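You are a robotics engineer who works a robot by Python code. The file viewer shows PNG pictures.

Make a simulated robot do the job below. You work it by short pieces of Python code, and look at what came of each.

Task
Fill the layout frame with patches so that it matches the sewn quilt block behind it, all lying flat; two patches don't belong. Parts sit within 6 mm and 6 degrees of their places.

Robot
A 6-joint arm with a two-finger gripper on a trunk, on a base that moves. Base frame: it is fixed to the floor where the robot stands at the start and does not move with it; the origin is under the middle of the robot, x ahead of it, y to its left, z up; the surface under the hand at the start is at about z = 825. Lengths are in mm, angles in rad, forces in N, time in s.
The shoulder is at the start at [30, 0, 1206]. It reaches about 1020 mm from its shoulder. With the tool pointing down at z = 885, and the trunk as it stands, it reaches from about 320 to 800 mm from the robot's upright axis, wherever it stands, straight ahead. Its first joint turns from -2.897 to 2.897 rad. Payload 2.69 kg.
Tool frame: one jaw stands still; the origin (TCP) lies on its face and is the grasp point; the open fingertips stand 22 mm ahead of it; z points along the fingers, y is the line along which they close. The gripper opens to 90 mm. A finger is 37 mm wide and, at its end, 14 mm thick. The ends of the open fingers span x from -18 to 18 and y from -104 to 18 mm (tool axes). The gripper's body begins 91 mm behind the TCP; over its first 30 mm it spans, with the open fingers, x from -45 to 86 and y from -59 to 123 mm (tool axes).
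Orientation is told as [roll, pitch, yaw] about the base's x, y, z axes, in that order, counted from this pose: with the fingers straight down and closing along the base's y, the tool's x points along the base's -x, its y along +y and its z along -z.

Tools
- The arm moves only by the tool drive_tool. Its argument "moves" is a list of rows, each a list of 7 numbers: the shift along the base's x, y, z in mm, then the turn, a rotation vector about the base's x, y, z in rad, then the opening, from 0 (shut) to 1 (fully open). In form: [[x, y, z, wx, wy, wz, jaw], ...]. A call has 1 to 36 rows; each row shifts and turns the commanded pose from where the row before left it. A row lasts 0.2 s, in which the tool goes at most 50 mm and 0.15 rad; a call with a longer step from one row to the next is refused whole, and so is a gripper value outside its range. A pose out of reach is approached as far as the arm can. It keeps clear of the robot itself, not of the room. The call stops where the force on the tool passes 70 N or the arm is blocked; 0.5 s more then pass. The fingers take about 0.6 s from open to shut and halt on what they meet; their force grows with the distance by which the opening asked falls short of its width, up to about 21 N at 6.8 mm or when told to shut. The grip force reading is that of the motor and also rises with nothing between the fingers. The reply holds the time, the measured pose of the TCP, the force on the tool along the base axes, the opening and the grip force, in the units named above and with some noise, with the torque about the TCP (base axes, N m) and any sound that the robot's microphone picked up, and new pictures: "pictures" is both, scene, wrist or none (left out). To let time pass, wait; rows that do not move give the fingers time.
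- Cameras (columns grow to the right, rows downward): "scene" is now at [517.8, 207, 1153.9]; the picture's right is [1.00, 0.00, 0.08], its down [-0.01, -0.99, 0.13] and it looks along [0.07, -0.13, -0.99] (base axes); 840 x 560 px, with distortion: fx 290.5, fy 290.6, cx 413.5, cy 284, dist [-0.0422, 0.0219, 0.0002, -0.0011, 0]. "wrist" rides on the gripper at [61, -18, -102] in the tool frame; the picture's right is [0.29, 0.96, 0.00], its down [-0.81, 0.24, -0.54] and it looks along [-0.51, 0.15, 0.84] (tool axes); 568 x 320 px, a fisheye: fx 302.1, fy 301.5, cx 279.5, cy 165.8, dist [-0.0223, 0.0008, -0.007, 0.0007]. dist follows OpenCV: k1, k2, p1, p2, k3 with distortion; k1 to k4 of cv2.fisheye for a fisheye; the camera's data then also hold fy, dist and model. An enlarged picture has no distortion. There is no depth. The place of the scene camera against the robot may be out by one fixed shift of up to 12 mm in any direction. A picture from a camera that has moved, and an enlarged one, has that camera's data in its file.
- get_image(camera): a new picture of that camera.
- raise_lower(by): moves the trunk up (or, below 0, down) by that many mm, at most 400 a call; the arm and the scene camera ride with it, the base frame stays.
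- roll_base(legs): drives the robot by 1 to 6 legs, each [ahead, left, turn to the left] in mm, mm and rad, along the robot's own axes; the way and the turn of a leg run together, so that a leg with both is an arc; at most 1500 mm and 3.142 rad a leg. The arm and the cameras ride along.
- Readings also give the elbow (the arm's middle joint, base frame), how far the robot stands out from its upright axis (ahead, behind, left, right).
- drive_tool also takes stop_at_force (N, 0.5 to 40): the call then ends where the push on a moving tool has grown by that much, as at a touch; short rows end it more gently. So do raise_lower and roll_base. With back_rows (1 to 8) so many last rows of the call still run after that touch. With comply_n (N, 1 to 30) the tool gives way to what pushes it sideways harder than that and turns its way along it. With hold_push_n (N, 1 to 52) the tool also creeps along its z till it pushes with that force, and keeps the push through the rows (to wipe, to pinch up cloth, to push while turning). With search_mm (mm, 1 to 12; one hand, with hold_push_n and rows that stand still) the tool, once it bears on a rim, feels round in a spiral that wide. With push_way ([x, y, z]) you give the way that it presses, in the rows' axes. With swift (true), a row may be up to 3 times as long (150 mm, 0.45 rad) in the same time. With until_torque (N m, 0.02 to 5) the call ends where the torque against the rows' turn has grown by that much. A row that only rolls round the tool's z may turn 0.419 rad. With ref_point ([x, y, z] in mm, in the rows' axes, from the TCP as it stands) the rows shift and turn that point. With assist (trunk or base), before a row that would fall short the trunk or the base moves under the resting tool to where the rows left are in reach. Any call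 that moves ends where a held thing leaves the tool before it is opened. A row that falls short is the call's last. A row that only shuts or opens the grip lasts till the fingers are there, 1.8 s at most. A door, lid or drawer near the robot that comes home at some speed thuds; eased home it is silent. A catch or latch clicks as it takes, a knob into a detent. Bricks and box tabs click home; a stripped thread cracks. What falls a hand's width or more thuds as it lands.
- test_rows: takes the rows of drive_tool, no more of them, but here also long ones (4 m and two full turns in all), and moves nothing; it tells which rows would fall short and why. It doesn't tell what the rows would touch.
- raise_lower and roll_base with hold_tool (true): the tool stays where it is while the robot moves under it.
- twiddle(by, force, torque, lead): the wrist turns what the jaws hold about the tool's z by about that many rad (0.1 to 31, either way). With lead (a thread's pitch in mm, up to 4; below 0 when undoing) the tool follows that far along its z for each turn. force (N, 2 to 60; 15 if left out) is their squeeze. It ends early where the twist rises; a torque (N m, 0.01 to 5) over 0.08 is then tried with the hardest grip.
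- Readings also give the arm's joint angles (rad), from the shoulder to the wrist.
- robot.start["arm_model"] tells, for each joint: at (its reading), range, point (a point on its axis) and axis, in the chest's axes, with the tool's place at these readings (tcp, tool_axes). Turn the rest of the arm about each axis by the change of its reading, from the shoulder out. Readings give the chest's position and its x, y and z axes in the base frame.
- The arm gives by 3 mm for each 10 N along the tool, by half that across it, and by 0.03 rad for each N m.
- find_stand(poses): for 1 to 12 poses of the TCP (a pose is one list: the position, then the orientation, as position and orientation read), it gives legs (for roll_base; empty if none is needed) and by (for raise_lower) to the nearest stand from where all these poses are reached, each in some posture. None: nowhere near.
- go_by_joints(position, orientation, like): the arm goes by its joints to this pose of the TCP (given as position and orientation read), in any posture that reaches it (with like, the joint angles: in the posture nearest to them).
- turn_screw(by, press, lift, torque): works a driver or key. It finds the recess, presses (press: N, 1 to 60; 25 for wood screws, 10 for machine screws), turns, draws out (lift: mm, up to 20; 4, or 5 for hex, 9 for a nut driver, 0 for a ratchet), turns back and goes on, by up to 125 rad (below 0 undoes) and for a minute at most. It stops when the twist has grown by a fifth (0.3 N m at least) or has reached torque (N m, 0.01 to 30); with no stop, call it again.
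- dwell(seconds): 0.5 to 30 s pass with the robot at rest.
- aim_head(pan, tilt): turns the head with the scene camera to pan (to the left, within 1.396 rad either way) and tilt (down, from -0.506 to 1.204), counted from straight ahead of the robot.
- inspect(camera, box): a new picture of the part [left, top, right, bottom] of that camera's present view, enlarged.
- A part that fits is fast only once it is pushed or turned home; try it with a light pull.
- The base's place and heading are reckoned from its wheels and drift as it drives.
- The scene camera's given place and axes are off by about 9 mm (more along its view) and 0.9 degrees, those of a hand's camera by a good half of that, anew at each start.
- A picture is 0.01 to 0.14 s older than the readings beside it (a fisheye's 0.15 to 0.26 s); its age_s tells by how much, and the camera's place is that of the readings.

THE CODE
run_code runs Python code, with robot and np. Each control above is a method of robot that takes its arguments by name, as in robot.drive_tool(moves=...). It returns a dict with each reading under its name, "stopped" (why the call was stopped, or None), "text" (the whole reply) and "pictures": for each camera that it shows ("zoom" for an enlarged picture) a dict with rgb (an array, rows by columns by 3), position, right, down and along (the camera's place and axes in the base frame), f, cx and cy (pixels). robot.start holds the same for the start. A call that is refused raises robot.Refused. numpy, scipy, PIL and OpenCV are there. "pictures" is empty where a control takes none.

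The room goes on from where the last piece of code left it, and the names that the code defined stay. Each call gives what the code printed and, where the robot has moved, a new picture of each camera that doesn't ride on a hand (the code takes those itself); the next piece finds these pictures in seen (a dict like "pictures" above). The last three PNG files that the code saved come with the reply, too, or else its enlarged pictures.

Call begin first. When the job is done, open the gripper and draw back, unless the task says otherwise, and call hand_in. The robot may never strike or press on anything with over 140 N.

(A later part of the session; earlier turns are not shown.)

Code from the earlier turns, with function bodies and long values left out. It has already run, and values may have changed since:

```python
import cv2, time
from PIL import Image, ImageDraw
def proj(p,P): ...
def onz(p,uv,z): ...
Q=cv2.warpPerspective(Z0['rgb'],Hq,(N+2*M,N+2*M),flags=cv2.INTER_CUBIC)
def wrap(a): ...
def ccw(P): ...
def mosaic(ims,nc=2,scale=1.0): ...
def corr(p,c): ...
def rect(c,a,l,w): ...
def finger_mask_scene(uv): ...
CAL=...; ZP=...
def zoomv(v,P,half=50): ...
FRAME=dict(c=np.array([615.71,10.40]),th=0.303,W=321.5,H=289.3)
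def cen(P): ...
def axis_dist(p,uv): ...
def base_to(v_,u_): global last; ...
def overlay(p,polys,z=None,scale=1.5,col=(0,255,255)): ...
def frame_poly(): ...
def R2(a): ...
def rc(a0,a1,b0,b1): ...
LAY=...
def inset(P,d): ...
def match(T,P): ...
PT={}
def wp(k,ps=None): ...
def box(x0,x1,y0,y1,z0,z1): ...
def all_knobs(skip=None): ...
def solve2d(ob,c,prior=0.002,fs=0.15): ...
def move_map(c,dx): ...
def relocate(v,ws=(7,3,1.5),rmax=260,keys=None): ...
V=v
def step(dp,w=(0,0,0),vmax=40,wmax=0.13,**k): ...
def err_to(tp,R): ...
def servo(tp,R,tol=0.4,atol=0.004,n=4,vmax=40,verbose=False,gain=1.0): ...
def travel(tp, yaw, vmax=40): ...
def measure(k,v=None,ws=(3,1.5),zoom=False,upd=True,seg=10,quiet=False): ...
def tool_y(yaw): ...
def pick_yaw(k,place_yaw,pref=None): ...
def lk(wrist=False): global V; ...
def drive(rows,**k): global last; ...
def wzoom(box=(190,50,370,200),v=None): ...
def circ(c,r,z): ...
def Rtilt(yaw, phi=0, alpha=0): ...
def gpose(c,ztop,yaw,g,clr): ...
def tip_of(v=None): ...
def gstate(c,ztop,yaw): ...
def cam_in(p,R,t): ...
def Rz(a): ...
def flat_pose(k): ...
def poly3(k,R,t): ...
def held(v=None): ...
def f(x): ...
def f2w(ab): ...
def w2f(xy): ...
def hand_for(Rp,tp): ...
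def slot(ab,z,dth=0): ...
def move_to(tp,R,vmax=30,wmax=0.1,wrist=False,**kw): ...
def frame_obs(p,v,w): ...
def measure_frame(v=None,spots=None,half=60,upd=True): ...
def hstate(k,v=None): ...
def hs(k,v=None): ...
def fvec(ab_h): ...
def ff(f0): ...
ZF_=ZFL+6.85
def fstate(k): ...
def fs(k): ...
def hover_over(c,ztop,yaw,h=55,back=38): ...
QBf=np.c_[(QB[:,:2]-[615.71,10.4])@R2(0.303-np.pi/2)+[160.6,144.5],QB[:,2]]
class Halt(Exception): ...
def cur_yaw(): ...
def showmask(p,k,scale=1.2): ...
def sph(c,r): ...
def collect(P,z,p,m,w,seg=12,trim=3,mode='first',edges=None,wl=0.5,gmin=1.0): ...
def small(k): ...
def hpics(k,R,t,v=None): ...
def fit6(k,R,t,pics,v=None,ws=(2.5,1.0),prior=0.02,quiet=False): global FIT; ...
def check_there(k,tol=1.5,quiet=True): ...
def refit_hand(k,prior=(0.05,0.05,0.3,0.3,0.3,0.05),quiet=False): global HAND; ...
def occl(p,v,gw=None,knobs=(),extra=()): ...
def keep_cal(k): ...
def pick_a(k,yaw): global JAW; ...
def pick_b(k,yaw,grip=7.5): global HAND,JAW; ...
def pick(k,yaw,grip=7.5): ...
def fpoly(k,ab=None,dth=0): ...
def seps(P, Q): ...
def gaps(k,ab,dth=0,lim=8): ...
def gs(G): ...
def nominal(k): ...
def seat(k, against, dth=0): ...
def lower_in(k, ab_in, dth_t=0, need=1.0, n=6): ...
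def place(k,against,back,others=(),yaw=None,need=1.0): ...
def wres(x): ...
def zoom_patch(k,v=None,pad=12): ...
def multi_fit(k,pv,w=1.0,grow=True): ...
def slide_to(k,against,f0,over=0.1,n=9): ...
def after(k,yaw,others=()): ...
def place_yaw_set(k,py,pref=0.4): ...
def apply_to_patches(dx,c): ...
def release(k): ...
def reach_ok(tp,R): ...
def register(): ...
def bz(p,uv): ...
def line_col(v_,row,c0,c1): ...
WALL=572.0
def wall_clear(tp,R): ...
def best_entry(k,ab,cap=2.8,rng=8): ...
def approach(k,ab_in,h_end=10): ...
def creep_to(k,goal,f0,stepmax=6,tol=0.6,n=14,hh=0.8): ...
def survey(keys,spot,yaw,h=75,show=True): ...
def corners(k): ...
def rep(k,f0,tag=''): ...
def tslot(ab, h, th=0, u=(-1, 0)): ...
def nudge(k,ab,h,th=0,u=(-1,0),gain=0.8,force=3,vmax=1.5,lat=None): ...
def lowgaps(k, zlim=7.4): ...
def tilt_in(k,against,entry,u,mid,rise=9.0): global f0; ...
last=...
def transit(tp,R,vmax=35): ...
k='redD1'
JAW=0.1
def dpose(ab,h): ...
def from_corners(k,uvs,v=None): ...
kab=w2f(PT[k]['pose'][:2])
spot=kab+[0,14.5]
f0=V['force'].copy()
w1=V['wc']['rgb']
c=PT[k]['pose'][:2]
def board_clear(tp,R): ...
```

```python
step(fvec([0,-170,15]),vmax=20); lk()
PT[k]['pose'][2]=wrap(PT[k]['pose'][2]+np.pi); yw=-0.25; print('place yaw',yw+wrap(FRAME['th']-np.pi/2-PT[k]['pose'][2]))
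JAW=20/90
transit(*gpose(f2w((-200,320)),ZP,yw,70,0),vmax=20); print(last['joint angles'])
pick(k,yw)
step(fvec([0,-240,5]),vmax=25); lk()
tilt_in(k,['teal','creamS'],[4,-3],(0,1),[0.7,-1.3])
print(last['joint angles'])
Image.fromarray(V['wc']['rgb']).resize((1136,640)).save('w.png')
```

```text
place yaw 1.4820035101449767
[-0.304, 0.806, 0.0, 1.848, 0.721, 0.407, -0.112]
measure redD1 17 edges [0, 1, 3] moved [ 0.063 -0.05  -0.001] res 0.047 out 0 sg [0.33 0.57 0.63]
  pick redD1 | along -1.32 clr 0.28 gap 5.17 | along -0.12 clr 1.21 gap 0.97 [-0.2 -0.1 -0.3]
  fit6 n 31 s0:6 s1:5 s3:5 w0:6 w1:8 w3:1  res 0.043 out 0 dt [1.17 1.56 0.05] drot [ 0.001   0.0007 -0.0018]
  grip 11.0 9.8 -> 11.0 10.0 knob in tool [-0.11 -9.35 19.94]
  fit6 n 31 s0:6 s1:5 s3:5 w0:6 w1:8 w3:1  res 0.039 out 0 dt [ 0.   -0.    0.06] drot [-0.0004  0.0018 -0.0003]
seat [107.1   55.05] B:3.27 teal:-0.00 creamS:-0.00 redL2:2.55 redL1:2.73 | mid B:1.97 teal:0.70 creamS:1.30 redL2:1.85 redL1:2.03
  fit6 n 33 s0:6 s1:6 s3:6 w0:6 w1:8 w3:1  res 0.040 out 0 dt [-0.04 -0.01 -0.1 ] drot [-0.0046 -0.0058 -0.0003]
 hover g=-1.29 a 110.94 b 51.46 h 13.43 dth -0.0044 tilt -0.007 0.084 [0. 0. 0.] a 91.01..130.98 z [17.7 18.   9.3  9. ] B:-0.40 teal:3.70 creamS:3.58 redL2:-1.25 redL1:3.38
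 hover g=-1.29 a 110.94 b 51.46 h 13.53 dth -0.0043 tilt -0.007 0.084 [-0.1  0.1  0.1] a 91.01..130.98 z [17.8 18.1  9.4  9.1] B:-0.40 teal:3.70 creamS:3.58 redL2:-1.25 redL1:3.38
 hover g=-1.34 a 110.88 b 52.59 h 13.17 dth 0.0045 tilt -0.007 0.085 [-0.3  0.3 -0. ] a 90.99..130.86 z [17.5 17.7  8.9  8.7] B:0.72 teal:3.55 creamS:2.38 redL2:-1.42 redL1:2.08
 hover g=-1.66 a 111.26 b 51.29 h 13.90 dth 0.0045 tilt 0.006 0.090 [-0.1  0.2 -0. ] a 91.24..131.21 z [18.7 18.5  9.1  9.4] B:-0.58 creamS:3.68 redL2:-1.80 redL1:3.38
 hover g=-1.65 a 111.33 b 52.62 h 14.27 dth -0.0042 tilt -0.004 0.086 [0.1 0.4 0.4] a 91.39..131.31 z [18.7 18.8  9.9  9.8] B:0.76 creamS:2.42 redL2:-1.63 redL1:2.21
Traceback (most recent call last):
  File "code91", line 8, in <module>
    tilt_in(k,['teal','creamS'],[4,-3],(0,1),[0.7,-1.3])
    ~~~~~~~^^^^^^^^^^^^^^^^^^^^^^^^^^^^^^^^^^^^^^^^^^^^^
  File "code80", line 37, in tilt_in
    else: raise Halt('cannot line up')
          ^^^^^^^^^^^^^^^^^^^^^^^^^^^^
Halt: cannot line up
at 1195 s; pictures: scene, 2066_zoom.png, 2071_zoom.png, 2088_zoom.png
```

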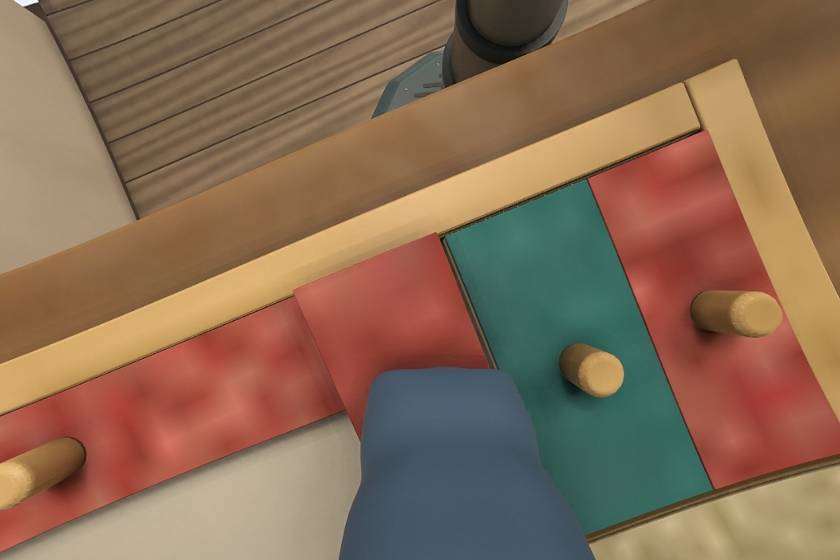

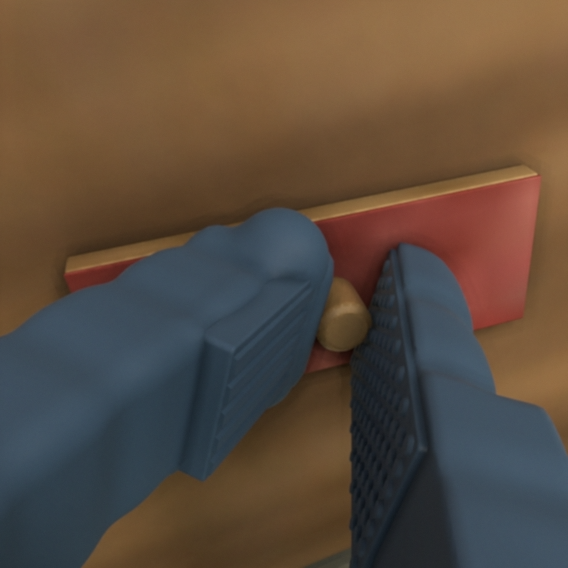

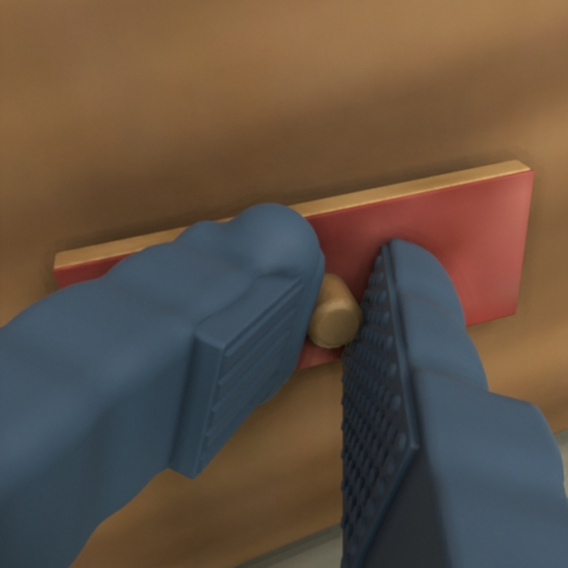

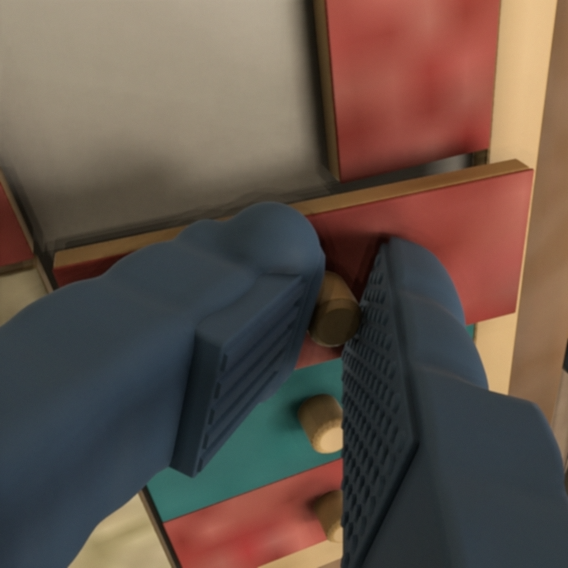

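```python
def tilt_go(k,against,entry,u,mid,rise=9.0,zlow=1.5):
    u=np.array(u,float); L=np.ptp(PT[k]['T']@u); th=rise/L; hc=rise/2
    ab=seat(k,against); ab_in=ab+entry; ab_mid=ab+mid
    for i in range(5):
        zl=corners(k)[:,2].min(); g=min(lowgaps(k,zl+7.7-zlow).values()); rep(k,f0,' hover g=%.2f'%g)
        if g>1.2: break
        nudge(k,ab_in,hc+9.0,th,u,gain=0.7)
    else: raise Halt('cannot line up')
    for i in range(2):
        s_=nudge(k,ab_in,hc+zlow,th,u,gain=1,lat=0.4,force=2.2,vmax=2); ab_,h,dth=rep(k,f0,' down'+(' touch' if s_ else ''))
        if corners(k)[:,2].min()<zlow+1.5: break
        if s_ and ff(f0)[2]>0.7: raise Halt('landed high')
    else: raise Halt('not down')
    for i in range(7):
        e=ab_mid-ab_; G=gaps(k,ab_,dth); go=min(x[0] for j,x in G.items() if j not in against)
        if go>1.2 and np.abs(e).max()<1.2 or np.abs(e).max()<0.4: break
        nudge(k,ab_mid,hc+zlow,th,u,gain=0.75); ab_,h,dth=rep(k,f0,' slide')
        if np.linalg.norm(ff(f0))>6: raise Halt('force')
    G=gaps(k,ab_,dth)
    if min(x[0] for j,x in G.items() if j not in against)<0.6: raise Halt('no room for the high end')
    for fr in (0.35,0.0):
        s_=nudge(k,ab_mid,hc*fr+1.2,th*fr,u,gain=1,lat=0.5); refit_hand(k,quiet=True); ab_,h,dth=rep(k,f0,' level'+(' touch' if s_ else ''))
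        if corners(k)[:,2].max()>6.0 and s_: raise Halt('high end caught')
    if corners(k)[:,2].max()>4.5: raise Halt('not level')
def tilt_in(k,against,entry,u,mid,rise=9.0,zlow=1.5):
    global f0
    u=np.array(u,float); L=np.ptp(PT[k]['T']@u); th=rise/L; hc=rise/2
    ab=seat(k,against); ab_in=ab+entry; print('seat',ab.round(2),gs(gaps(k,ab)),'| mid',gs(gaps(k,ab+mid)))
    transit(*hand_for(*tslot(ab_in,52,th,u)),vmax=28)
    move_to(*hand_for(*tslot(ab_in,hc+22,th,u)),vmax=8)
    nudge(k,ab_in,hc+9.5,th,u,gain=1,lat=0.7,vmax=4); refit_hand(k); f0=V['force'].copy()
    tilt_go(k,against,entry,u,mid,rise,zlow)
tilt_go(k,['teal','creamS'],[3,-3],(0,1),[0.6,-1.2],zlow=4.0)
Image.fromarray(V['wc']['rgb']).resize((1136,640)).save('w.png')
```

```text
hover g=3.27 a 110.51 b 52.35 h 13.17 dth -0.0042 tilt -0.004 0.086 [0.4 0.3 0.2] a 90.57..130.50 z [17.6 17.7  8.8  8.7] B:0.49 teal:3.28 creamS:2.69 redL2:-0.81 redL1:2.49
 down a 111.90 b 52.79 h 8.34 dth 0.0042 tilt 0.007 0.084 [-0.2  0.5 -0.2] a 91.88..131.84 z [12.9 12.6  3.9  4.1] B:0.93 creamS:2.19 redL2:-2.43 redL1:1.89
 slide a 108.63 b 52.89 h 8.41 dth 0.0041 tilt -0.001 0.088 [ 0.2  0.2 -0.1] a 88.69..128.58 z [13.  13.   3.9  3.9] B:1.03 teal:1.32 creamS:2.07 redL2:0.84 redL1:1.78
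 slide a 107.38 b 53.27 h 8.21 dth 0.0042 tilt -0.000 0.088 [ 0.2  0.6 -0.2] a 87.44..127.33 z [12.8 12.8  3.7  3.7] B:1.40 teal:0.07 creamS:1.70 redL2:2.09 redL1:2.67
 level a 107.63 b 54.04 h 3.32 dth -0.0012 tilt 0.002 0.033 [-0.2  0.7  0.3] a 87.83..127.41 z [5.  5.  1.6 1.7] B:2.24 teal:0.55 creamS:1.03 redL2:2.03 redL1:2.14
 level a 107.74 b 54.53 h 1.02 dth -0.0017 tilt 0.001 0.002 [ 0.1  0.1 -0.2] a 87.91..127.55 z [1.2 1.1 0.9 0.9] B:2.72 teal:0.63 creamS:0.55 redL2:1.93 redL1:2.00
at 1203 s; pictures: scene, w.png
```

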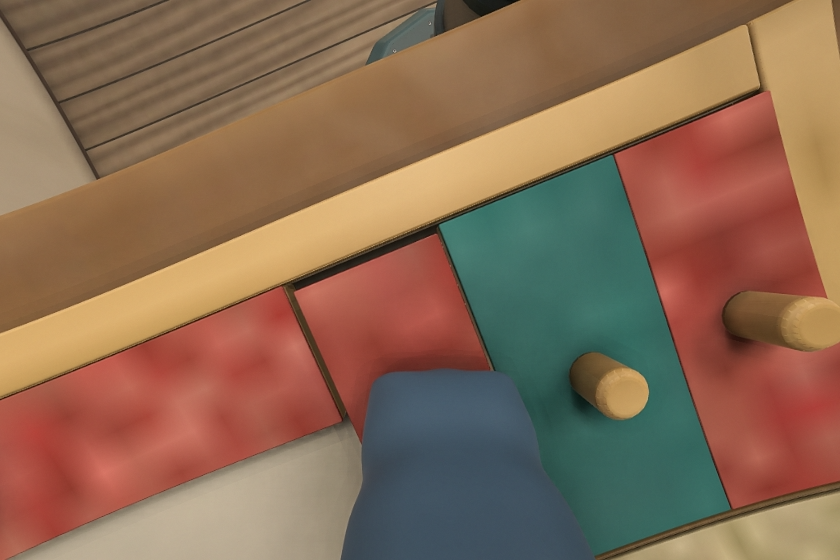

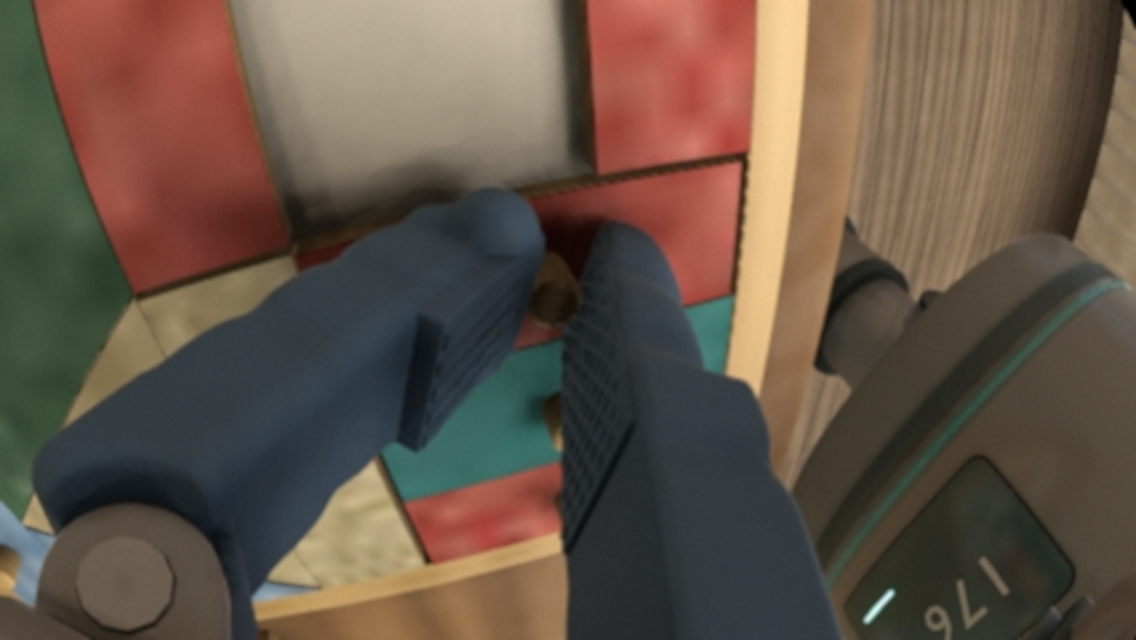

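```python
def trim(k,goal,n=4,tol=0.6):
    for i in range(n):
        ab_,h,dth,tl=hstate(k)
        if np.abs(ab_-goal).max()<tol and h<1.6: break
        nudge(k,goal,0.7,gain=0.8); rep(k,f0,' trim')
trim(k,np.array([107.4,52.9])); slide_to(k,['teal'],f0,n=4)
y_=cur_yaw(); release(k); pz=after(k,y_)
LAY['yel1'],LAY['yel2']=LAY['yel2'],LAY['yel1']
k='redS1'; yw=pick_yaw(k,FRAME['th'],pref=-1.2); c=PT[k]['pose'][:2]
print(yw,board_clear(*gpose(c,ZP,yw,0,0)),board_clear(*hover_over(c,ZP,yw,60,25)))
JAW=20/90
transit(*gpose(f2w((-90,230)),ZP,0.3,100,0)); transit(*gpose(f2w((-90,290)),ZP,yw,90,0)); print(last['joint angles'])
pick(k,yw)
transit(V['tp']+fvec([0,-30,25]),Rz(0.8)@V['Rt']); print(last['joint angles'])
tilt_in(k,['redD1','redL1'],[4,-3.5],(0,1),[1.0,-1.3],rise=8)
ab=seat(k,['redD1','redL1']); trim(k,np.array([ab[0]+0.3,72.4])); slide_to(k,['redD1'],f0,n=4)
y_=cur_yaw(); release(k); pz=after(k,y_)
overlay(pz,[wp(k)],PT[k]['z'],0.9).save('a.png')
```

```text
trim a 107.53 b 52.79 h 0.40 dth -0.0016 tilt 0.001 0.003 [ 0.3 -0.1  0.2] a 87.70..127.33 z [0.6 0.5 0.2 0.3] B:0.98 teal:0.42 creamS:2.29 redL2:2.14 redL1:2.21
  slide a 106.85 b 51.99 h 1.22 dth -0.0016 tilt 0.001 0.002 [0.1 0.2 0.2] B:0.17 teal:-0.26 creamS:3.10 redL2:2.82 redL1:2.90
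measure redD1 26 edges [0, 1, 2, 3] moved [ 0.986 -0.56   0.001] res 0.071 out 0 sg [0.4  0.24 0.39]
redD1 a 107.67 b 52.77 dth -0.0009 | off nominal -0.93 0.22 | B:0.97 teal:0.60 creamS:2.30 redL2:1.99 redL1:2.11
-1.2011250884530362 22.148346499066793 59.11649972515106
WRIST near its flip [-0.183, 0.681, 0.0, 2.054, 0.504, 0.112, 0.885]
[-0.183, 0.681, 0.0, 2.054, 0.504, 0.112, 0.885]
WRIST near its flip [-0.147, 0.752, 0.0, 2.039, 0.949, 0.08, 0.401]
measure redS1 18 edges [0, 1, 2, 3] moved [ 0.011  0.067 -0.   ] res 0.042 out 0 sg [0.31 0.39 0.85]
  pick redS1 | along 0.38 clr -1.00 gap 5.80 | along -0.61 clr -1.33 gap 0.52 [ 0.1 -0.9  2.4]
  fit6 n 31 s0:3 s2:8 s3:3 w0:8 w1:2 w2:4 w3:3  res 0.070 out 3 dt [-0.94 -0.35  0.06] drot [-0.0001 -0.0001  0.0073]
  grip 11.2 10.3 -> 11.2 10.4 knob in tool [-0.4  -9.83 19.63]
  fit6 n 31 s0:3 s2:8 s3:3 w0:8 w1:2 w2:4 w3:3  res 0.046 out 3 dt [0.04 0.06 0.2 ] drot [-0.005   0.0073 -0.0007]
[-0.054, 0.75, 0.0, 1.943, 0.777, 0.414, -0.264]
seat [143.28  74.76] redD1:-0.00 creamS:0.29 redL2:3.56 redL1:0.00 | mid redD1:1.00 creamS:1.59 redL2:2.26 redL1:1.30
  fit6 n 27 s0:3 s2:4 s3:4 w0:8 w1:2 w2:3 w3:3  res 0.034 out 1 dt [ 0.02 -0.    0.01] drot [-0.009  -0.0022 -0.0061]
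 hover g=3.72 a 146.97 b 71.19 h 14.27 dth -0.0038 tilt -0.008 0.128 [0. 0. 0.] a 131.15..162.91 z [18.2 18.5 10.4 10.1] redD1:3.64 creamS:3.79 redL2:-0.07 redL1:3.51
 down a 147.61 b 69.41 h 5.58 dth -0.0029 tilt -0.002 0.123 [ 0.1 -0.4 -0.1] a 131.79..163.46 z [9.5 9.6 1.8 1.7] redL2:-1.84
 slide a 145.64 b 73.25 h 5.08 dth -0.0027 tilt -0.002 0.123 [-0.3 -0.2  0.1] a 129.83..161.48 z [9.  9.1 1.3 1.2] redD1:2.34 creamS:2.24 redL2:2.01 redL1:1.47
 slide a 144.80 b 73.92 h 4.78 dth -0.0028 tilt -0.002 0.123 [ 0.1 -0.5  0.1] a 128.99..160.64 z [8.7 8.8 1.  0.9] redD1:1.49 creamS:1.40 redL2:2.68 redL1:0.80
 level a 144.07 b 73.53 h 2.81 dth -0.0026 tilt -0.006 0.047 [-0.1 -0.5  0.3] a 128.28..159.93 z [4.2 4.4 1.4 1.2] redD1:0.76 creamS:1.47 redL2:2.29 redL1:1.19
 level a 143.86 b 72.53 h 1.59 dth 0.0046 tilt -0.004 -0.001 [-0.  -0.4 -0.1] a 128.02..159.77 z [1.5 1.6 1.7 1.6] redD1:0.44 creamS:2.59 redL2:1.30 redL1:2.15
  slide a 143.94 b 72.14 h 0.47 dth 0.0044 tilt -0.004 -0.001 [ 0.2 -0.2  0.5] redD1:0.52 creamS:2.98 redL2:0.91 redL1:2.55
  slide a 143.94 b 72.16 h 0.47 dth 0.0046 tilt -0.004 -0.001 [-0.2  0.   0.9] redD1:0.52 creamS:2.96 redL2:0.93 redL1:2.53
  slide a 143.23 b 71.78 h 0.49 dth 0.0047 tilt -0.004 -0.001 [ 0.7 -0.5  1.2] redD1:-0.20 creamS:3.34 redL2:0.55 redL1:2.91
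measure redS1 18 edges [0, 1, 2, 3] moved [ 0.339  0.675 -0.001] res 0.067 out 0 sg [0.4  0.3  0.85]
redS1 a 142.68 b 72.30 dth 0.0036 | off nominal -1.92 -0.25 | redD1:-0.71 creamS:2.80 redL2:1.09 redL1:2.40
at 1267 s; pictures: scene, a.png
```

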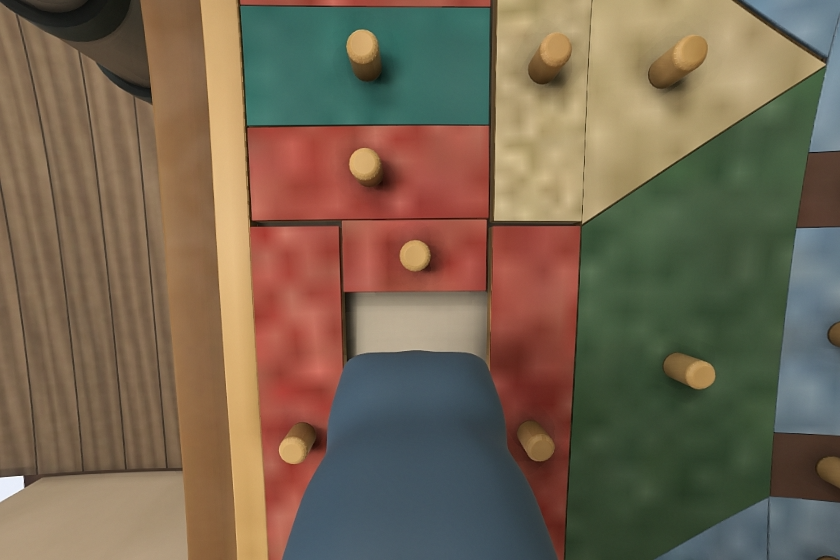

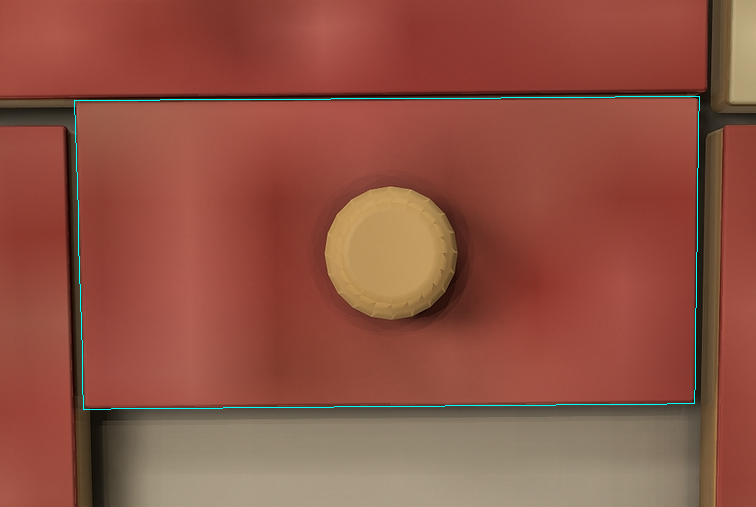

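```python
measure('redD1',zoom=True,ws=(1.2,0.6)); print(fs('redD1'))
k='yel2'; yw=pick_yaw(k,FRAME['th'],pref=1.3); print(yw,cen(LAY[k]))
JAW=20/90
transit(*gpose(f2w((-100,130)),ZP,0.9,80,0))
pick(k,yw); print(last['joint angles'])
transit(V['tp']+fvec([200,30,8]),V['Rt'])
tilt_in(k,['redS1','redL1'],[4,-3.5],(0,1),[1.0,-1.3],rise=8)
ab=seat(k,['redS1','redL1']); trim(k,np.array([ab[0]+0.3,72.4])); slide_to(k,['redS1'],f0,n=4)
y_=cur_yaw(); release(k); pz=after(k,y_,['redS1'])
overlay(pz,[wp(k)],PT[k]['z'],0.9).save('a.png')
```

```text
measure redD1 26 edges [0, 1, 2, 3] moved [-0.071  0.696  0.008] res 0.083 out 0 sg [0.4  0.25 0.39]
redD1 a 106.98 b 52.90 dth 0.0070 | off nominal -1.62 0.35
1.420894443878634 [184.  72.]
measure yel2 20 edges [0, 1, 2, 3] moved [-0.209 -0.302  0.   ] res 0.019 out 0 sg [0.29 0.35 0.76]
  pick yel2 | along -0.91 clr -0.21 gap 5.83 | along 0.49 clr 0.60 gap 0.64 [0.7 0.2 0.7]
  fit6 n 34 s0:7 s2:3 s3:10 w0:8 w1:2 w2:2 w3:2  res 0.131 out 8 dt [-0.35  0.11  0.05] drot [-0.0005 -0.0003 -0.0037]
  grip 11.2 10.6 -> 11.2 11.2 knob in tool [ 0.23 -9.86 19.86]
  fit6 n 34 s0:7 s2:3 s3:10 w0:8 w1:2 w2:2 w3:2  res 0.043 out 3 dt [0.02 0.02 0.58] drot [-0.0107 -0.0267 -0.0014]
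[-0.569, 0.728, 0.0, 2.173, 0.422, 0.524, -1.25]
seat [182.34  74.75] redL2:3.49 redL1:-0.00 redS1:0.00 | mid redL2:2.19 redL1:1.30 redS1:1.00
  fit6 n 31 s0:3 s2:3 s3:10 w0:8 w1:2 w2:3 w3:2  res 0.037 out 2 dt [ 0.06 -0.04  0.16] drot [-0.0058 -0.0082  0.0034]
 hover g=3.48 a 186.30 b 72.26 h 13.12 dth 0.0023 tilt -0.012 0.120 [0. 0. 0.] a 162.62..210.14 z [16.7 17.3  9.6  9.1] redL2:1.00 redL1:2.43
 down a 186.89 b 71.79 h 4.96 dth -0.0058 tilt 0.000 0.122 [-0.4  0.2  0.3] a 162.98..210.80 z [8.9 8.9 1.2 1.1] redL2:0.40 redL1:2.83
 slide a 183.14 b 72.94 h 5.89 dth 0.0029 tilt 0.001 0.131 [ 0.2 -0.6  0. ] a 159.31..206.96 z [10.1 10.1  1.8  1.8] redL2:1.67 redL1:1.74 redS1:0.88
 level a 184.38 b 73.19 h 2.99 dth -0.0020 tilt -0.009 0.045 [-0.8 -0.3 -0.2] a 160.64..208.25 z [4.2 4.6 1.8 1.4] redL2:1.89 redL1:1.52 redS1:1.97
 level a 184.17 b 72.72 h 1.02 dth -0.0020 tilt -0.000 0.006 [-0.2 -0.1 -0.1] a 160.38..207.96 z [1.2 1.2 0.8 0.8] redL2:1.41 redL1:1.99 redS1:1.75
 trim a 183.30 b 72.32 h 0.66 dth -0.0018 tilt 0.001 -0.002 [-0.3 -0.   0. ] a 159.51..207.08 z [0.6 0.6 0.7 0.7] redL2:1.02 redL1:2.40 redS1:0.89
 trim a 181.62 b 72.60 h 1.16 dth -0.0024 tilt 0.001 -0.002 [0.1 0.1 0.6] a 157.81..205.42 z [1.1 1.1 1.2 1.2] redL2:1.29 redL1:2.10 redS1:-0.80
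 trim a 182.97 b 73.64 h 0.45 dth -0.0021 tilt 0.001 -0.001 [-0.1 -0.2  0.3] a 159.17..206.76 z [0.4 0.4 0.5 0.5] redL2:2.34 redL1:1.06 redS1:0.56
 trim a 182.05 b 72.21 h 0.36 dth -0.0019 tilt 0.001 -0.001 [-0.2 -0.2  0.9] a 158.25..205.83 z [0.4 0.3 0.4 0.4] redL2:0.91 redL1:2.50 redS1:-0.37
measure yel2 14 edges [0, 2, 3] moved [ 0.346 -0.748  0.003] res 0.064 out 0 sg [0.36 0.4  0.97]
   redS1 a 142.20 b 72.28 dth 0.0018 | off nominal -2.40 -0.27 (moved 0.48)
yel2 a 182.86 b 72.32 dth 0.0008 | off nominal -1.74 -0.23 | redL2:1.08 redL1:2.41 redS1:0.54
at 1319 s; pictures: scene, a.png
```

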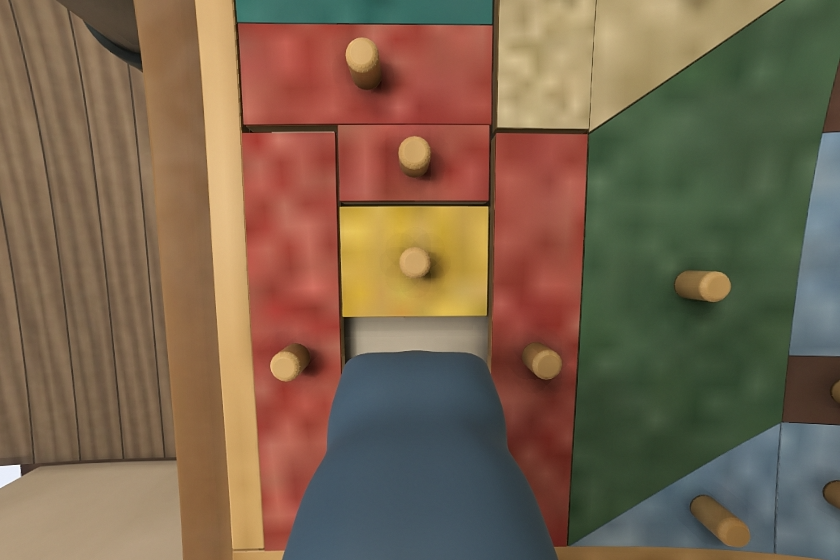

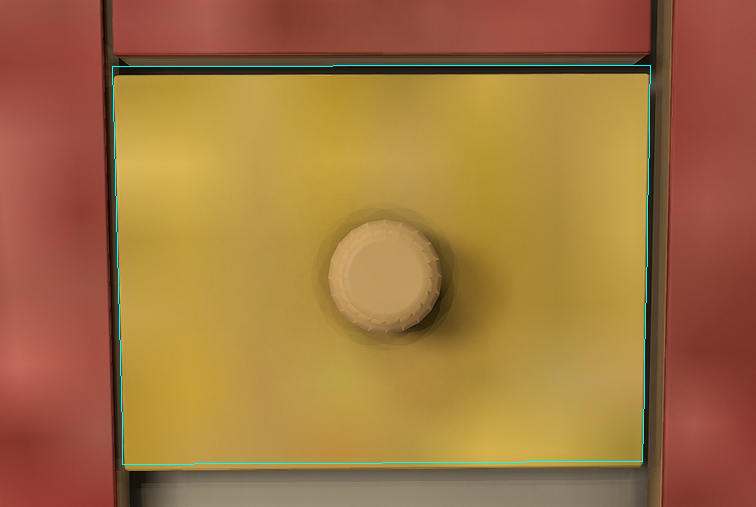

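```python
PT['yel2']['pose'][:2]+=fvec([0.9,0,0])[:2]; measure('yel2',zoom=True,ws=(1.2,0.6)); measure('redS1',zoom=True,ws=(1.2,0.6)); print(fs('yel2'),fs('redS1'))
k='yel1'; yw=pick_yaw(k,FRAME['th']+np.pi/2,pref=2.0); print(yw,cen(LAY[k]))
JAW=20/90
transit(*gpose(f2w((-150,200)),ZP,1.3,80,0))
pick(k,yw); print(last['joint angles'])
transit(V['tp']+fvec([250,-130,8]),V['Rt'])
tilt_in(k,['redS3','redL1'],[-4,-3.5],(0,1),[-1.0,-1.3],rise=8)
ab=seat(k,['redS3','redL1']); trim(k,np.array([ab[0]-0.3,72.3])); slide_to(k,['redS3'],f0,n=4)
y_=cur_yaw(); release(k)
survey(['yel1','yel2','redS3'],(225,72),FRAME['th']+np.pi/2,90)
k='redS2'; ab=seat(k,['yel2','redL1']); print(ab,gs(gaps(k,ab)))
overlay(zoomv(V,[*f2w((225,72)),ZF_],110),[wp(j) for j in ('yel1','yel2','redS3','redL1','redL2')],ZF_+0.4,1.3).save('a.png')
```

```text
measure yel2 20 edges [0, 1, 2, 3] moved [-0.002  0.064  0.001] res 0.08 out 0 sg [0.35 0.29 0.76]
measure redS1 18 edges [0, 1, 2, 3] moved [-0.153  0.451 -0.002] res 0.07 out 0 sg [0.4  0.3  0.85]
yel2 a 183.70 b 72.34 dth 0.0018 | off nominal -0.90 -0.21 redS1 a 142.20 b 72.28 dth 0.0014 | off nominal -2.40 -0.27
2.089823989019777 [264.  72.]
measure yel1 16 edges [0, 1, 3] moved [-0.106 -0.195 -0.   ] res 0.085 out 0 sg [0.46 0.35 0.82]
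  pick yel1 | along 0.29 clr 0.43 gap 5.89 | along -0.46 clr -0.05 gap 0.68 [ 0.2 -0.1  0.8]
  fit6 n 26 s0:8 s1:4 s3:2 w0:1 w1:10 w2:1  res 0.044 out 1 dt [-0.53 -0.47 -0.03] drot [-0.     -0.0004  0.0018]
  grip 10.6 9.6 -> 10.6 9.6 knob in tool [-0.08 -8.97 19.72]
  fit6 n 26 s0:8 s1:4 s3:2 w0:1 w1:10 w2:1  res 0.034 out 0 dt [ 0.04  0.02 -0.23] drot [-0.0073 -0.005  -0.0018]
[-0.679, 1.068, 0.0, 1.285, 0.054, 1.094, -1.445]
seat [265.72  74.74] redL2:3.38 redL1:0.00 redS3:-0.00 | mid redL2:2.08 redL1:1.30 redS3:1.00
  fit6 n 25 s0:8 s1:4 s3:2 w1:10 w3:1  res 0.035 out 1 dt [-1.24 -0.37  0.06] drot [-0.0006 -0.0028 -0.0017]
 hover g=3.80 a 261.79 b 69.81 h 12.47 dth -0.0042 tilt -0.001 0.124 [0. 0. 0.] a 237.93..285.66 z [16.4 16.5  8.6  8.5] redL2:-1.64 redS3:3.80
 down a 261.99 b 71.12 h 5.98 dth -0.0042 tilt -0.001 0.124 [ 0.1 -0.2  0.3] a 238.13..285.86 z [ 9.9 10.   2.1  2.1] redL2:-0.33 redL1:3.53 redS3:3.61
 slide a 263.53 b 71.70 h 5.98 dth -0.0041 tilt -0.001 0.124 [ 0.1 -0.1  0.3] a 239.67..287.40 z [ 9.9 10.   2.1  2.1] redL2:0.25 redL1:2.95 redS3:2.07
 slide a 264.73 b 74.09 h 6.16 dth -0.0036 tilt -0.000 0.125 [ 0.2 -1.4  0.8] a 240.88..288.58 z [10.2 10.2  2.3  2.2] redL2:2.65 redL1:0.57 redS3:0.89
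 level a 265.72 b 74.14 h 1.78 dth 0.0037 tilt 0.003 0.044 [0.2 0.2 0.5] a 241.85..289.56 z [3.3 3.1 0.3 0.5] redL2:2.75 redL1:0.51 redS3:-0.13
 level a 264.92 b 73.84 h 1.73 dth 0.0016 tilt -0.003 0.001 [ 0.5 -0.   0.3] a 241.16..288.72 z [1.7 1.8 1.8 1.6] redL2:2.50 redL1:0.86 redS3:0.75
 trim a 264.34 b 72.97 h 0.43 dth 0.0017 tilt -0.003 0.001 [ 0.2 -0.1  0.4] a 240.57..288.14 z [0.4 0.5 0.5 0.3] redL2:1.63 redL1:1.73 redS3:1.33
 trim a 265.59 b 71.68 h 0.33 dth 0.0015 tilt -0.004 0.001 [ 0.1 -0.   1.9] a 241.84..289.39 z [0.3 0.5 0.4 0.2] redL2:0.35 redL1:3.02 redS3:0.09
 trim a 265.66 b 72.86 h 0.42 dth 0.0015 tilt -0.003 0.001 [0.2 0.3 0.3] a 241.90..289.45 z [0.4 0.5 0.4 0.3] redL2:1.52 redL1:1.85 redS3:0.01
yel1 a 265.76 b 73.12 dth 0.0075 | off nominal 1.16 0.57 (moved 0.28)
yel2 a 183.87 b 72.25 dth 0.0022 | off nominal -0.73 -0.30 (moved 0.19)
redS3 a 305.42 b 71.67 dth -0.0007 | off nominal 0.82 -0.88 (moved 0.21)
[223.4915235   74.74442918] redL2:3.45 redL1:-0.00 yel1:2.47 yel2:0.00
at 1373 s; pictures: scene, a.png
```

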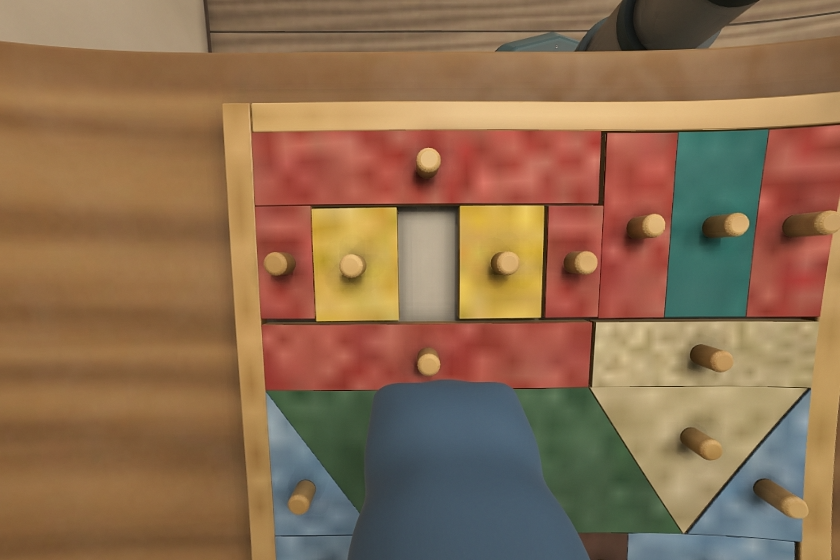

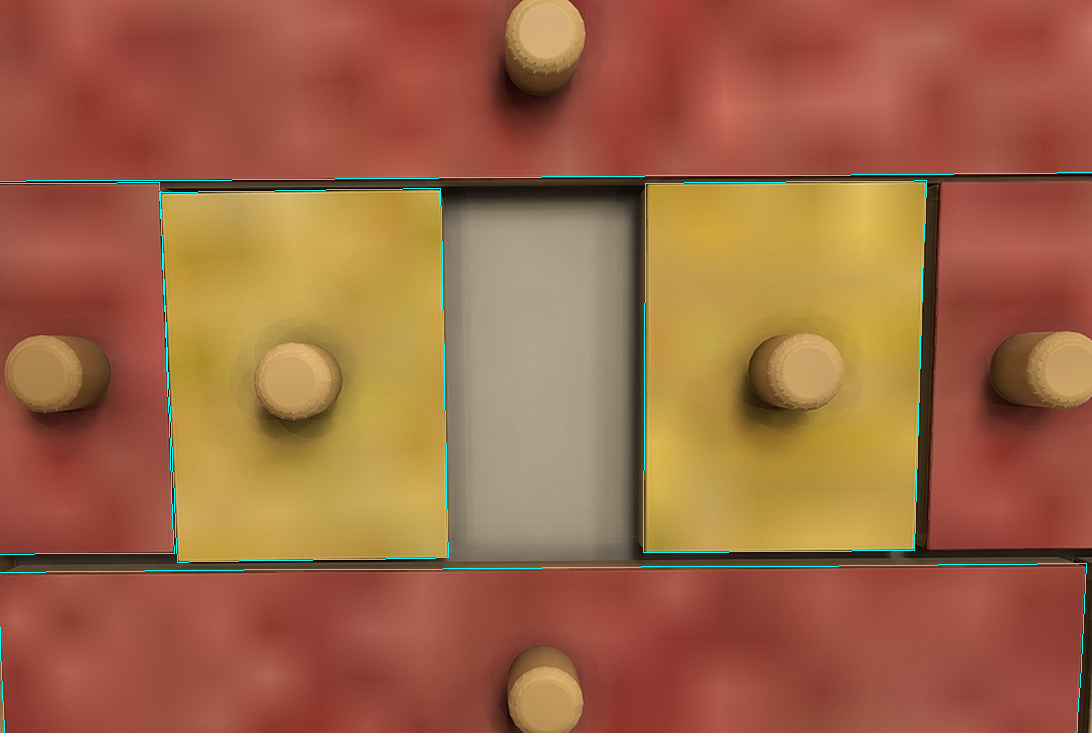

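```python
k='redS2'; yw=pick_yaw(k,FRAME['th']+np.pi/2,pref=1.6); print(yw)
JAW=20/90
transit(*gpose(f2w((-100,120)),ZP,1.7,80,0))
transit(*gpose(f2w((-330,90)),ZP,1.7,70,0)); print(last['joint angles'])
pick(k,yw); print(last['joint angles'])
transit(V['tp']+fvec([280,90,8]),V['Rt'])
tilt_in(k,['yel2','redL1'],[2.8,-3.2],(-0.88,0.475),[0.6,-1.3],rise=11,zlow=3.0)
Image.fromarray(V['wc']['rgb']).resize((1136,640)).save('w.png')
```

```text
1.6046532463996526
[-0.717, 0.698, 0.0, 2.126, 0.305, 0.606, -1.267]
measure redS2 13 edges [0, 1, 3] moved [-0.121 -0.242 -0.   ] res 0.065 out 0 sg [0.58 0.33 1.12]
  pick redS2 | along 0.29 clr 1.03 gap 7.14 | along 0.41 clr 1.72 gap 0.65 [-0.4  0.1  0.6]
  fit6 n 17 s0:8 s1:2 s3:2 w1:5  res 0.023 out 0 dt [-0.97 -0.04 -0.01] drot [-0.     -0.0002  0.0017]
  grip 10.6 9.5 -> 10.6 9.6 knob in tool [ 0.23 -9.52 19.81]
  fit6 n 18 s0:8 s1:2 s3:2 w1:5 w2:1  res 0.018 out 1 dt [ 0.04  0.03 -0.06] drot [-0.0007 -0.0035  0.0002]
[-0.878, 0.716, 0.0, 2.21, 0.515, 0.487, -1.225]
seat [223.49  74.74] redL2:3.45 redL1:-0.00 yel1:2.47 yel2:0.00 | mid redL2:2.15 redL1:1.30 yel1:1.87 yel2:0.60
  fit6 n 17 s0:8 s1:2 s3:2 w1:5  res 0.029 out 1 dt [-0.03  0.03  0.06] drot [-0.0026 -0.004   0.001 ]
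 hover g=1.98 a 226.57 b 71.30 h 15.07 dth 0.0107 tilt -0.170 0.085 [0. 0. 0.] a 212.10..243.36 z [15.2 20.6 15.1  9.8] redL2:-0.12 redL1:3.27 yel1:-0.45 yel2:2.87
 down a 226.53 b 71.52 h 8.36 dth 0.0106 tilt -0.169 0.085 [ 0.1 -0.2  0.2] a 212.06..243.32 z [ 8.5 13.9  8.4  3.1] redL2:0.09 redL1:3.06 yel1:-0.41 yel2:2.84
 slide a 224.85 b 72.06 h 8.68 dth 0.0036 tilt -0.166 0.096 [ 0.2 -0.2 -0.3] a 210.08..241.90 z [ 9.2 14.5  8.4  3.2] redL2:0.75 redL1:2.63 yel1:1.23 yel2:1.38
 slide a 225.00 b 73.34 h 7.90 dth 0.0110 tilt -0.165 0.087 [-0.2 -0.4  0.5] a 210.50..241.76 z [ 8.2 13.4  7.8  2.6] redL2:1.91 redL1:1.23 yel1:1.09 yel2:1.30
 slide a 223.63 b 73.67 h 8.81 dth 0.0110 tilt -0.166 0.087 [ 0.2 -0.2 -0. ] a 209.13..240.40 z [ 9.1 14.3  8.8  3.6] redL2:2.24 redL1:0.90 yel1:2.45 yel2:-0.06
 level a 223.48 b 72.79 h 3.93 dth -0.0074 tilt -0.057 0.031 [-0.  -0.1  0. ] a 207.88..239.87 z [4.  5.8 3.9 2.1] redL2:1.38 redL1:1.85 yel1:2.25 yel2:-0.25
 level a 224.13 b 72.84 h 0.57 dth -0.0008 tilt -0.002 -0.005 [ 0.3 -0.1  0. ] a 208.38..239.89 z [0.4 0.4 0.8 0.7] redL2:1.53 redL1:1.90 yel1:1.81 yel2:0.61
at 1418 s; pictures: scene, w.png
```

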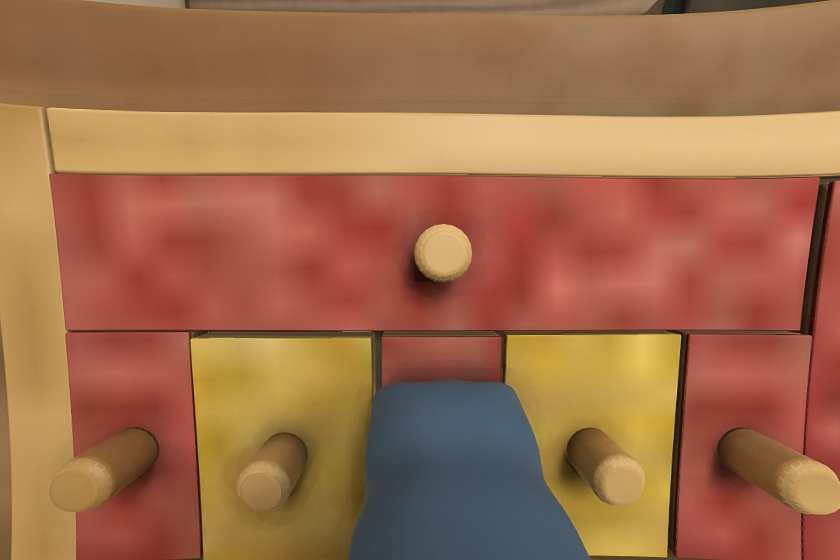

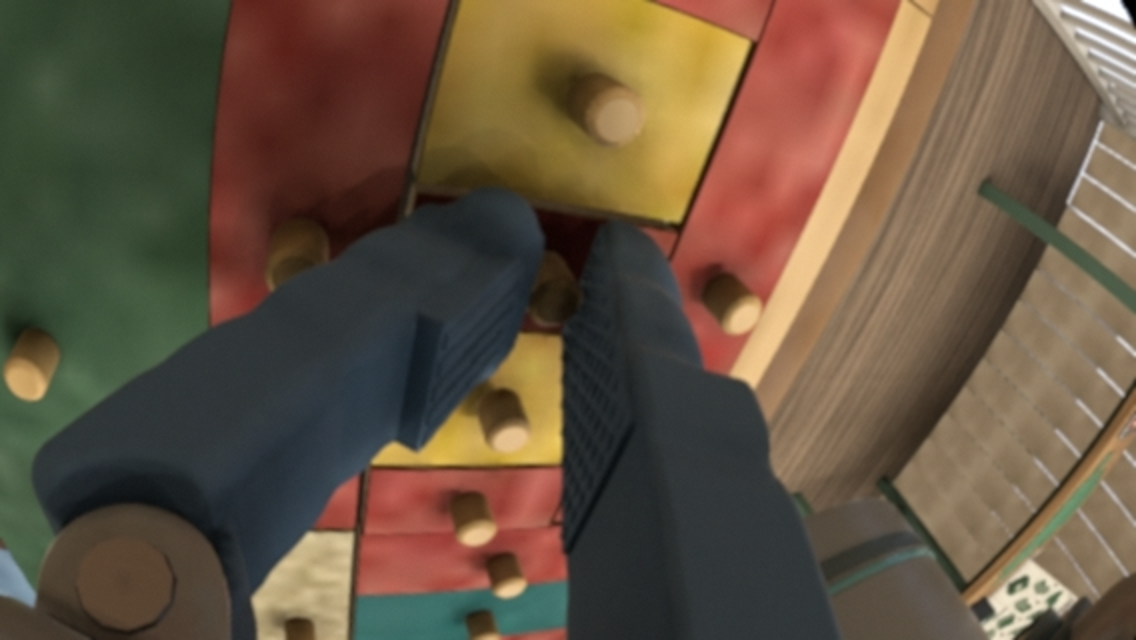

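```python
release(k)
transit(*gpose(f2w((200,130)),ZF_,1.0,170,0),vmax=25)
transit(*gpose(f2w((200,130)),ZF_,FRAME['th'],170,0),vmax=25); c0=FRAME['c'].copy(); measure_frame()
IN=[j for j,d in PT.items() if d['where']=='frame']; print(len(IN))
MV={j:[] for j in IN}
for ab,y_,h in (((200,130),FRAME['th'],170),((330,190),FRAME['th'],190),((130,70),FRAME['th']+0.6,190),((160,260),FRAME['th']+np.pi/2,170)):
    transit(*gpose(f2w(ab),ZF_,y_,h,0),vmax=25)
    for j in IN:
        u=proj(V['sc'],[*PT[j]['pose'][:2],ZF_])
        if 0<u[0]<840 and 0<u[1]<560 and not finger_mask_scene(u+[0,10]):
            p=zoom_patch(j)
            if p is not None: MV[j].append((p,V))
for j in IN:
    for it in range(2):
        x,r_,I_=multi_fit(j,MV[j],1.3 if it==0 else 0.7); PT[j]['pose']=PT[j]['pose']+np.r_[x[:2],x[5]/40]
    ab,dth=fstate(j); off=ab-nominal(j)
    print('%-7s views %d off %.1f mm (%.1f,%.1f) turn %.2f deg height %+.2f tilt %.2f deg res %.2f'%(j,len(MV[j]),np.linalg.norm(off),*off,np.degrees(dth),x[2],np.degrees(np.hypot(x[3],x[4])/40),np.median(np.abs(r_))))
transit(*gpose(f2w((290,140)),ZF_,FRAME['th'],260,0),vmax=25)
def frame_ortho(p,s_=2.6):
    a=np.arange(-25,FRAME['W']+25,1/s_); b=np.arange(FRAME['H']+25,-25,-1/s_); Aa,Bb=np.meshgrid(a,b)
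    XY=(np.stack([Aa,Bb],-1)-[FRAME['W']/2,FRAME['H']/2])@R2(FRAME['th']-np.pi/2).T+FRAME['c']
    uv=proj(p,np.concatenate([XY,np.full(Aa.shape+(1,),ZF_)],-1)).astype(np.float32)
    return cv2.remap(np.ascontiguousarray(p['rgb']),uv[...,0],uv[...,1],cv2.INTER_CUBIC)
transit(*gpose(f2w((330,140)),ZF_,FRAME['th'],300,0),vmax=25)
uv=proj(V['sc'],np.c_[rect(FRAME['c'],FRAME['th']-np.pi/2,375,345),np.full(4,ZF_)]); lo=np.maximum(uv.min(0),0); hi=uv.max(0)
z=robot.inspect(camera='scene',box=[int(lo[0]),int(lo[1]),int(hi[0]),int(hi[1])])['pictures']['zoom']
fo=frame_ortho(corr(z,CAL),2.0)
mosaic([fo,cv2.resize(Q,(fo.shape[1],fo.shape[0]))]).save('a.png')
```

```text
frame 13 pics {0: 38, 1: 6, 2: 38, 3: 51} moved [ 0.0539 -0.0049 -0.    ] res 0.015 per edge [-0.01, -0.06, -0.02, -0.0] [0.12 0.13 0.04]
20
redD2   views 3 off 0.7 mm (-0.6,0.1) turn -0.02 deg height +0.03 tilt 0.32 deg res 0.06
teal    views 3 off 1.3 mm (-1.3,-0.0) turn -0.05 deg height -0.08 tilt 0.31 deg res 0.07
redD1   views 4 off 1.9 mm (-1.9,0.3) turn 0.10 deg height +0.14 tilt 0.34 deg res 0.05
creamS  views 3 off 2.1 mm (-0.6,2.0) turn -0.14 deg height +0.04 tilt 0.05 deg res 0.02
redL2   views 3 off 0.8 mm (0.5,-0.7) turn 0.05 deg height +0.33 tilt 0.64 deg res 0.05
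redL1   views 2 off 2.1 mm (0.8,2.0) turn 0.03 deg height +0.40 tilt 0.14 deg res 0.05
redS1   views 4 off 2.5 mm (-2.4,-0.5) turn 0.08 deg height +0.12 tilt 0.59 deg res 0.04
yel1    views 2 off 1.1 mm (1.0,0.5) turn 0.45 deg height +0.43 tilt 0.42 deg res 0.03
redS2   views 3 off 0.6 mm (-0.6,-0.1) turn -0.01 deg height +0.10 tilt 0.49 deg res 0.06
yel2    views 3 off 1.2 mm (-1.1,-0.4) turn -0.09 deg height +0.20 tilt 0.28 deg res 0.05
redS3   views 2 off 1.3 mm (0.7,-1.1) turn 0.30 deg height -0.01 tilt 1.33 deg res 0.04
creamT  views 4 off 1.8 mm (1.1,1.5) turn -0.15 deg height +0.27 tilt 0.15 deg res 0.05
green   views 3 off 1.8 mm (1.2,1.3) turn 0.01 deg height +0.13 tilt 0.10 deg res 0.09
blueB   views 3 off 3.1 mm (3.1,0.6) turn 0.02 deg height +0.06 tilt 0.38 deg res 0.05
brown2  views 4 off 2.6 mm (2.5,0.9) turn -0.06 deg height -0.24 tilt 0.53 deg res 0.09
blueA   views 3 off 2.0 mm (1.9,0.6) turn -0.00 deg height +0.33 tilt 0.30 deg res 0.03
brown1  views 3 off 1.6 mm (1.4,0.9) turn 0.06 deg height -0.00 tilt 0.80 deg res 0.07
blueC   views 3 off 0.9 mm (0.7,0.6) turn 0.02 deg height +0.22 tilt 0.29 deg res 0.03
blueT1  views 3 off 0.9 mm (-0.5,0.7) turn 0.03 deg height +0.17 tilt 0.19 deg res 0.05
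blueT2  views 2 off 0.9 mm (0.6,0.6) turn 0.02 deg height +0.61 tilt 0.24 deg res 0.02
at 1443 s; pictures: scene, a.png
```

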